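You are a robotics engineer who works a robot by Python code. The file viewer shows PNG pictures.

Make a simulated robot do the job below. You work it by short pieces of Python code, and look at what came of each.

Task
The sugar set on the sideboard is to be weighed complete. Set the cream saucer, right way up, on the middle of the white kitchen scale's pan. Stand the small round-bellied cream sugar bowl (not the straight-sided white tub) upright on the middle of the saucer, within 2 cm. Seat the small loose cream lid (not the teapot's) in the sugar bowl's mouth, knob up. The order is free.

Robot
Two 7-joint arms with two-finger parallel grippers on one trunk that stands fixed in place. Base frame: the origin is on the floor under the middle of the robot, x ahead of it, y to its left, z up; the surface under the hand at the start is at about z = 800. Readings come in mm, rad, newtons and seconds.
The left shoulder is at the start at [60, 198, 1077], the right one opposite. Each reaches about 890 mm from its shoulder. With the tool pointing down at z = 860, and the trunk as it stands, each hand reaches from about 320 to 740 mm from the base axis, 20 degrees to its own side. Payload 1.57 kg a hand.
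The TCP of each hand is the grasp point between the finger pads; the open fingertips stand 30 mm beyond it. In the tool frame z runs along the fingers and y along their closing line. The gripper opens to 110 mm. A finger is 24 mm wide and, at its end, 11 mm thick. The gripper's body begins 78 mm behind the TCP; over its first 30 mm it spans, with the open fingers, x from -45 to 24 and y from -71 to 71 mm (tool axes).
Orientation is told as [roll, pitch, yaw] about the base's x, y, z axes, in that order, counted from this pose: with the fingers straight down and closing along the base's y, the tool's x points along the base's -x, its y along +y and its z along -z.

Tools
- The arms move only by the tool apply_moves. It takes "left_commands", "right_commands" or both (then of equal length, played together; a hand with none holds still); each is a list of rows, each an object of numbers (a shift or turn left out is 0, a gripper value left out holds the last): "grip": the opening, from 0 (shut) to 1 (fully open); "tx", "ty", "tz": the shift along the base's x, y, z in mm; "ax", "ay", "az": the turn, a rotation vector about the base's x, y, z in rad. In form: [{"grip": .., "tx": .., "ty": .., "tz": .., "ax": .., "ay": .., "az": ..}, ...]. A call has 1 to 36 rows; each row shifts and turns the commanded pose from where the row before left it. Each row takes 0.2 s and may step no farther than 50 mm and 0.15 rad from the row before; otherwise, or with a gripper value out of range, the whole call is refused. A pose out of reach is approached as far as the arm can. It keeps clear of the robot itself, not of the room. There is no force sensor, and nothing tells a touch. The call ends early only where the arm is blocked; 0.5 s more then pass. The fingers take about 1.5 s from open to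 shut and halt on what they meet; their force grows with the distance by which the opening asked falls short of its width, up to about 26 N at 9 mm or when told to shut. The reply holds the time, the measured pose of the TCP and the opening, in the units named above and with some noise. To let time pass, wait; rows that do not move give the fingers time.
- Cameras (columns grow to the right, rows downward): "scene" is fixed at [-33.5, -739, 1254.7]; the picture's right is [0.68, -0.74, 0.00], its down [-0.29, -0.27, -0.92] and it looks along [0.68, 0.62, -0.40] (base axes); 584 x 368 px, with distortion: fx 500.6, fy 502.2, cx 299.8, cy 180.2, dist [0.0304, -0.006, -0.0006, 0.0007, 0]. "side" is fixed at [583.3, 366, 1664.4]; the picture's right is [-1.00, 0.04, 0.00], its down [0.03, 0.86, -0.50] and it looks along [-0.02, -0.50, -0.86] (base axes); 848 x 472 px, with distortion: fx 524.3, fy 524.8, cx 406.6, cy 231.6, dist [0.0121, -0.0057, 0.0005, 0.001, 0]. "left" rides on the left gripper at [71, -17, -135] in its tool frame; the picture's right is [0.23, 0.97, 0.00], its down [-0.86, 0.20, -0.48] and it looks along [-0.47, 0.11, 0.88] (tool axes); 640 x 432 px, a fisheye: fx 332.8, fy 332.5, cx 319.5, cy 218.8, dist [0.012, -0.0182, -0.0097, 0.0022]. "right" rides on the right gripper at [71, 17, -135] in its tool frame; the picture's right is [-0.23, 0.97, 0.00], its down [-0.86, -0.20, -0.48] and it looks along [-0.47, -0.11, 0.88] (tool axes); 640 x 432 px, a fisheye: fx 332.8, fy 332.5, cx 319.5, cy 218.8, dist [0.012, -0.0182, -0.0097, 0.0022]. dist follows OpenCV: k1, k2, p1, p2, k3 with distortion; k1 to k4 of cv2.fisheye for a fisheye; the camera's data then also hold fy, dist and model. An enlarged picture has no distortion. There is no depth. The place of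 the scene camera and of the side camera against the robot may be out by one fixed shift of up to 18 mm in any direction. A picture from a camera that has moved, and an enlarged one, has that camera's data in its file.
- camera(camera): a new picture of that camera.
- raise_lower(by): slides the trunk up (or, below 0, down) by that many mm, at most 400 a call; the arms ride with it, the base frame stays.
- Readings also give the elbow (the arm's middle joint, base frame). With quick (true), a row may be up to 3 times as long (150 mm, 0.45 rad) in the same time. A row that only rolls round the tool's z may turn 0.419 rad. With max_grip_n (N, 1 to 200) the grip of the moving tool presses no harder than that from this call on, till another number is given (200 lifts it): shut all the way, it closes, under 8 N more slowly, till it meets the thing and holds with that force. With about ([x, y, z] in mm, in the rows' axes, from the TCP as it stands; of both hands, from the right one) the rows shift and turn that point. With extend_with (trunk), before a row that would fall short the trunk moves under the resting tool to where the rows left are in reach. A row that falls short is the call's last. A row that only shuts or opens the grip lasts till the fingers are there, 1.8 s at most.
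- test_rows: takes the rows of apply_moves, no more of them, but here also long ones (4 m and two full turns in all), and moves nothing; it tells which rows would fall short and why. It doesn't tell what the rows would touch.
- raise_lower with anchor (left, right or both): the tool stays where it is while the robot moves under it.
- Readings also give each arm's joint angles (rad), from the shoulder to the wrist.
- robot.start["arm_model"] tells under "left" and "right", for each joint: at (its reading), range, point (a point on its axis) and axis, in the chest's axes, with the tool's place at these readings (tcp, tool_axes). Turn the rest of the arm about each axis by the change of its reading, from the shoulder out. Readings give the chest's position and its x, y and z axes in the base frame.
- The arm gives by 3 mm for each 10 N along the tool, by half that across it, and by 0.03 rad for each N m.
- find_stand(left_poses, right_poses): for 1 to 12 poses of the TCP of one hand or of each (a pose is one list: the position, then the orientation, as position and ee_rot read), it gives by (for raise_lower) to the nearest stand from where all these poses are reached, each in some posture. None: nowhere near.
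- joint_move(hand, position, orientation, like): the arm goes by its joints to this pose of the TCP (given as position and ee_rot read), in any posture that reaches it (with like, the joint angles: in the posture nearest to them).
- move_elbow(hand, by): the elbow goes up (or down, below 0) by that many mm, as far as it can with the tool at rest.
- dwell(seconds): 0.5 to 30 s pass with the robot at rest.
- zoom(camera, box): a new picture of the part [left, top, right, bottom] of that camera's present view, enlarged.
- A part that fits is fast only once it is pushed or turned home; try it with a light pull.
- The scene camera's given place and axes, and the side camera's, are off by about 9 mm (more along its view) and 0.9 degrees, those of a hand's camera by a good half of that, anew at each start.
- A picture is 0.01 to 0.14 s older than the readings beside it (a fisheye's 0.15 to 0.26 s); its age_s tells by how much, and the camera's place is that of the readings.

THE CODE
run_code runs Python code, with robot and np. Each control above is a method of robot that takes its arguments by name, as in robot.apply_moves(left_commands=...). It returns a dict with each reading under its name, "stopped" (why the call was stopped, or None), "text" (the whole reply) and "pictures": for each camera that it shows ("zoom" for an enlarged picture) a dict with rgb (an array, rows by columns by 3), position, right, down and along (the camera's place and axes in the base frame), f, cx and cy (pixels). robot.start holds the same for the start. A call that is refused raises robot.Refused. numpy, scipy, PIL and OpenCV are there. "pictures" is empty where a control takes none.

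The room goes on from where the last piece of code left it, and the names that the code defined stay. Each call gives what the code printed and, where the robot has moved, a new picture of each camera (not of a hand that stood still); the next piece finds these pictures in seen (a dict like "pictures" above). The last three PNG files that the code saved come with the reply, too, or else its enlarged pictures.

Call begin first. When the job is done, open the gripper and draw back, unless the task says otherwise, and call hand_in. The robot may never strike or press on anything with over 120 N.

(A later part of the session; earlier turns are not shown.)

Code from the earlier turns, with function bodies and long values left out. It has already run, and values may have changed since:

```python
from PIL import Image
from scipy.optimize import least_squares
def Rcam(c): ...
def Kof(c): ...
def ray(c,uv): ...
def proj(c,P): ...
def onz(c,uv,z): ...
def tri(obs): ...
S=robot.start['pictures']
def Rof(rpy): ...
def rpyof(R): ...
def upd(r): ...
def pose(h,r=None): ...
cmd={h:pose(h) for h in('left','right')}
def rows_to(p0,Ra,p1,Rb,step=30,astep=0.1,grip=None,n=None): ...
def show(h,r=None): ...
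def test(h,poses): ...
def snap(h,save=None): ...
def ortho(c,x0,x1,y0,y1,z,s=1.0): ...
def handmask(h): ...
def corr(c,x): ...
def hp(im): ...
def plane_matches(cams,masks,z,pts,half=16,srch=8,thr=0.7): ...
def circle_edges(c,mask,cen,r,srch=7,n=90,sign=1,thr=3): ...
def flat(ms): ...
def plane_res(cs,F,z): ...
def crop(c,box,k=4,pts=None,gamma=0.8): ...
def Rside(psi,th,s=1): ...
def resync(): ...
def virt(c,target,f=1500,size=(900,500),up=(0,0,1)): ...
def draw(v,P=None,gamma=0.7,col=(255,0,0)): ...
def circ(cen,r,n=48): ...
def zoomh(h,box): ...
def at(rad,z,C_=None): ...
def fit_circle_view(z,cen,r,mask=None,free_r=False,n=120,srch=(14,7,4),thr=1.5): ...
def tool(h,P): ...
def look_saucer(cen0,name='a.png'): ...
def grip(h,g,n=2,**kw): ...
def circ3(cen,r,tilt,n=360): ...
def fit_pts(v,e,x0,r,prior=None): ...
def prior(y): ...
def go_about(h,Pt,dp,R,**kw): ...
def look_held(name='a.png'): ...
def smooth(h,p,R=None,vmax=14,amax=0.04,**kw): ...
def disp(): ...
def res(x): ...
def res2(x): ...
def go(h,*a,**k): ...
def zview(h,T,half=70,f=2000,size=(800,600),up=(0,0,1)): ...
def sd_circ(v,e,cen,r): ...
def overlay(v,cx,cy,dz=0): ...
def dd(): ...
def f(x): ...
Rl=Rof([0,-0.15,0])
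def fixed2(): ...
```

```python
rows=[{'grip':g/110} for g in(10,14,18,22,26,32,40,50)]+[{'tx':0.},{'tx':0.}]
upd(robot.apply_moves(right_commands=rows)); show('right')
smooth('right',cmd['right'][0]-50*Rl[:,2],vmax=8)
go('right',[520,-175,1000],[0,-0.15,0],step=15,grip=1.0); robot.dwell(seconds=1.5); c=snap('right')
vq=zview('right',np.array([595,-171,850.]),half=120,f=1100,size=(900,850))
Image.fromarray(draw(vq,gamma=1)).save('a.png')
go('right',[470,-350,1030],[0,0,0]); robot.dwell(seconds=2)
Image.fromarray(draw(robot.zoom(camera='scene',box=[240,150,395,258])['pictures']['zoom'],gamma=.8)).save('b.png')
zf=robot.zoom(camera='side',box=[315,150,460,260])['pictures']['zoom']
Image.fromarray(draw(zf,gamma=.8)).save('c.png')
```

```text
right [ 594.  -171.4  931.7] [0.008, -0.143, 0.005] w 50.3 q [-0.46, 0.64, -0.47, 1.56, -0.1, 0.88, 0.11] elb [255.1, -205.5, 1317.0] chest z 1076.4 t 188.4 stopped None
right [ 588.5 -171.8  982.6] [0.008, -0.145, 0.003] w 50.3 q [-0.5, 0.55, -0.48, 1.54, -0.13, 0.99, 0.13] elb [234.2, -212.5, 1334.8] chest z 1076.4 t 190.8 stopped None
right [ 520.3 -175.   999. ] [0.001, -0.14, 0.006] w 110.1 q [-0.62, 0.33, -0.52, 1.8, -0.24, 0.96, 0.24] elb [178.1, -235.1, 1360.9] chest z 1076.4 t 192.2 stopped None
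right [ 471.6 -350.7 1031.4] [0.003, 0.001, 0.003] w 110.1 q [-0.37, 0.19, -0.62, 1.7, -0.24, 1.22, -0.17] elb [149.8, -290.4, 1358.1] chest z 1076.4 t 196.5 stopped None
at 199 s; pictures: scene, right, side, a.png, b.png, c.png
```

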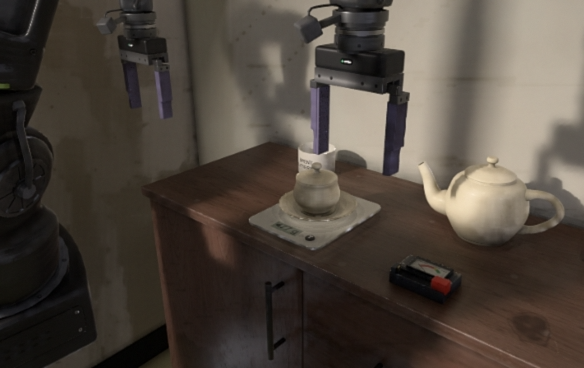

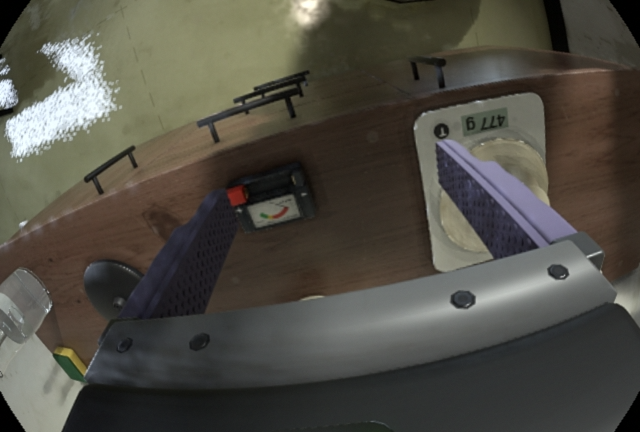

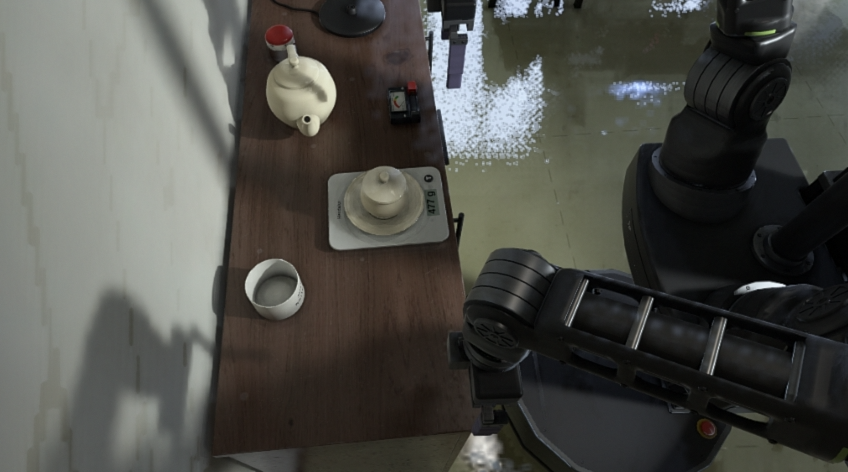

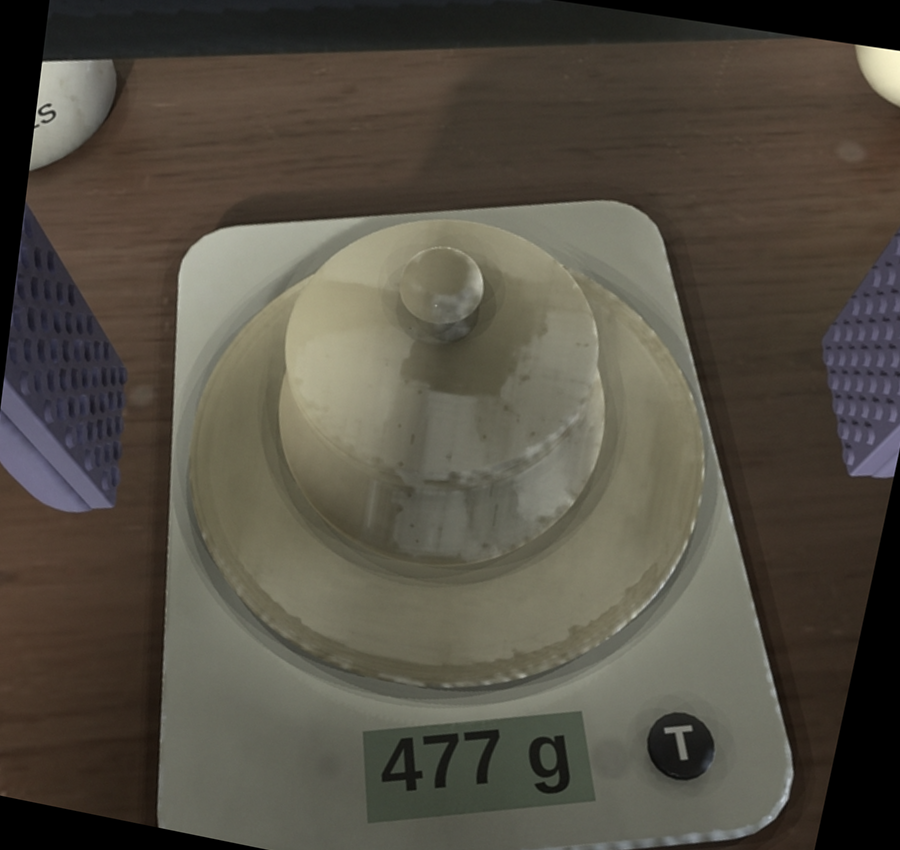

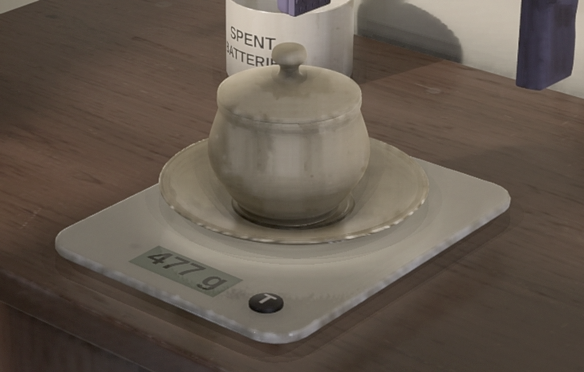

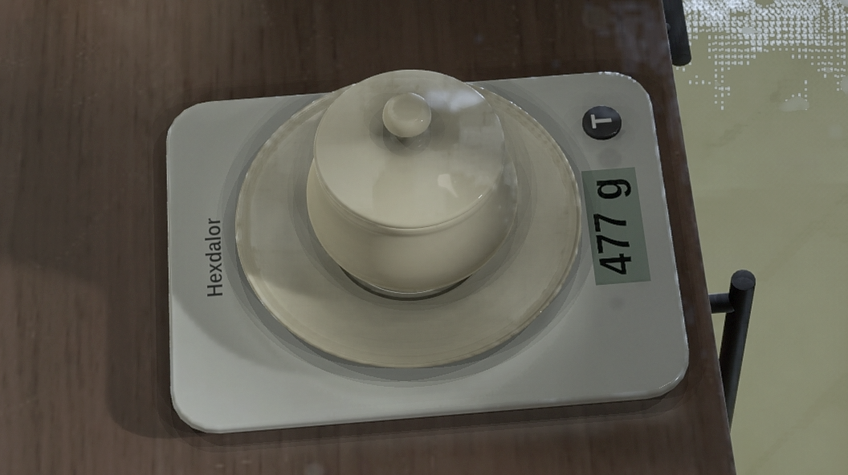

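```python
def cfit(v,e,z):
    P=onz(v,e,z)[:,:2]; return least_squares(lambda x:np.linalg.norm(P-x[:2],axis=1)-x[2],np.r_[P.mean(0),50]).x
sa=cfit(vq,[(190,475),(705,460),(450,687),(250,625),(660,590),(250,325),(640,315)],838)
li=cfit(vq,[(286,352),(599,345),(442,219),(442,480)],888)
E=onz(vq,[(173,400),(163,700),(690,345),(765,655),(300,219),(550,204),(620,846)],817.5)[:,:2]
ax=(E[0]-E[1]); ax/=np.linalg.norm(ax); ay=np.array([-ax[1],ax[0]])
pc=ax*((E[4:6]@ax).mean()+E[6]@ax)/2+ay*((E[:2]@ay).mean()+(E[2:4]@ay).mean())/2
print('pan',pc,'saucer',sa,'lid/bowl',li,'offsets',np.linalg.norm(sa[:2]-pc),np.linalg.norm(li[:2]-sa[:2]))
now=robot.camera(camera='side')['pictures']['side']['rgb']
Image.fromarray(np.hstack([S['side']['rgb'][:,190:500],now[:,190:500]])).resize((1240,944)).save('a.png')
```

```text
pan [ 593.6 -170.1] saucer [ 596.8 -170.2   74.7] lid/bowl [ 597.4 -169.3   39.7] offsets 3.2682971198108004 1.061420562473703
at 199 s; pictures: a.png
```

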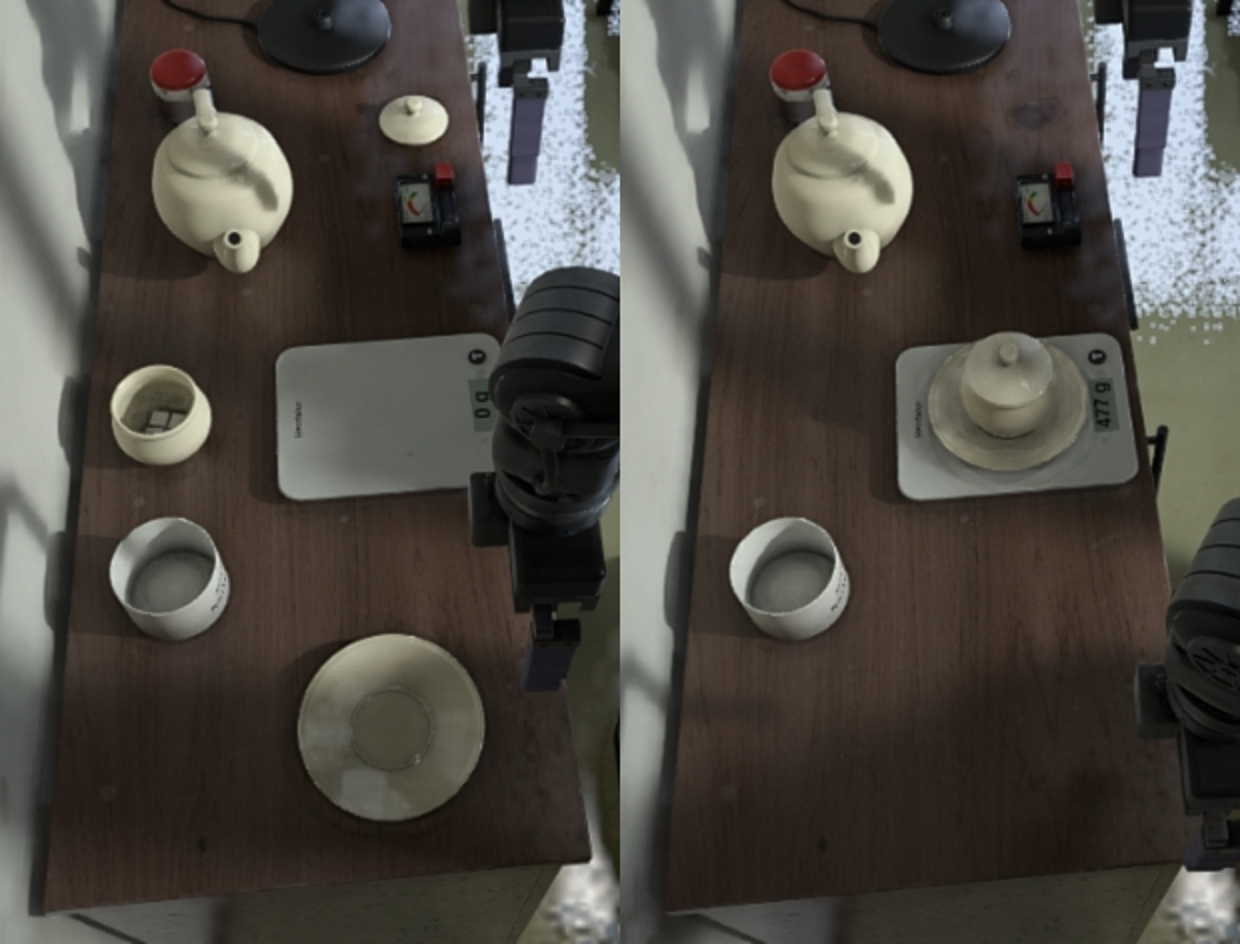

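Request:
hand_in()

```text
Handed in.
```

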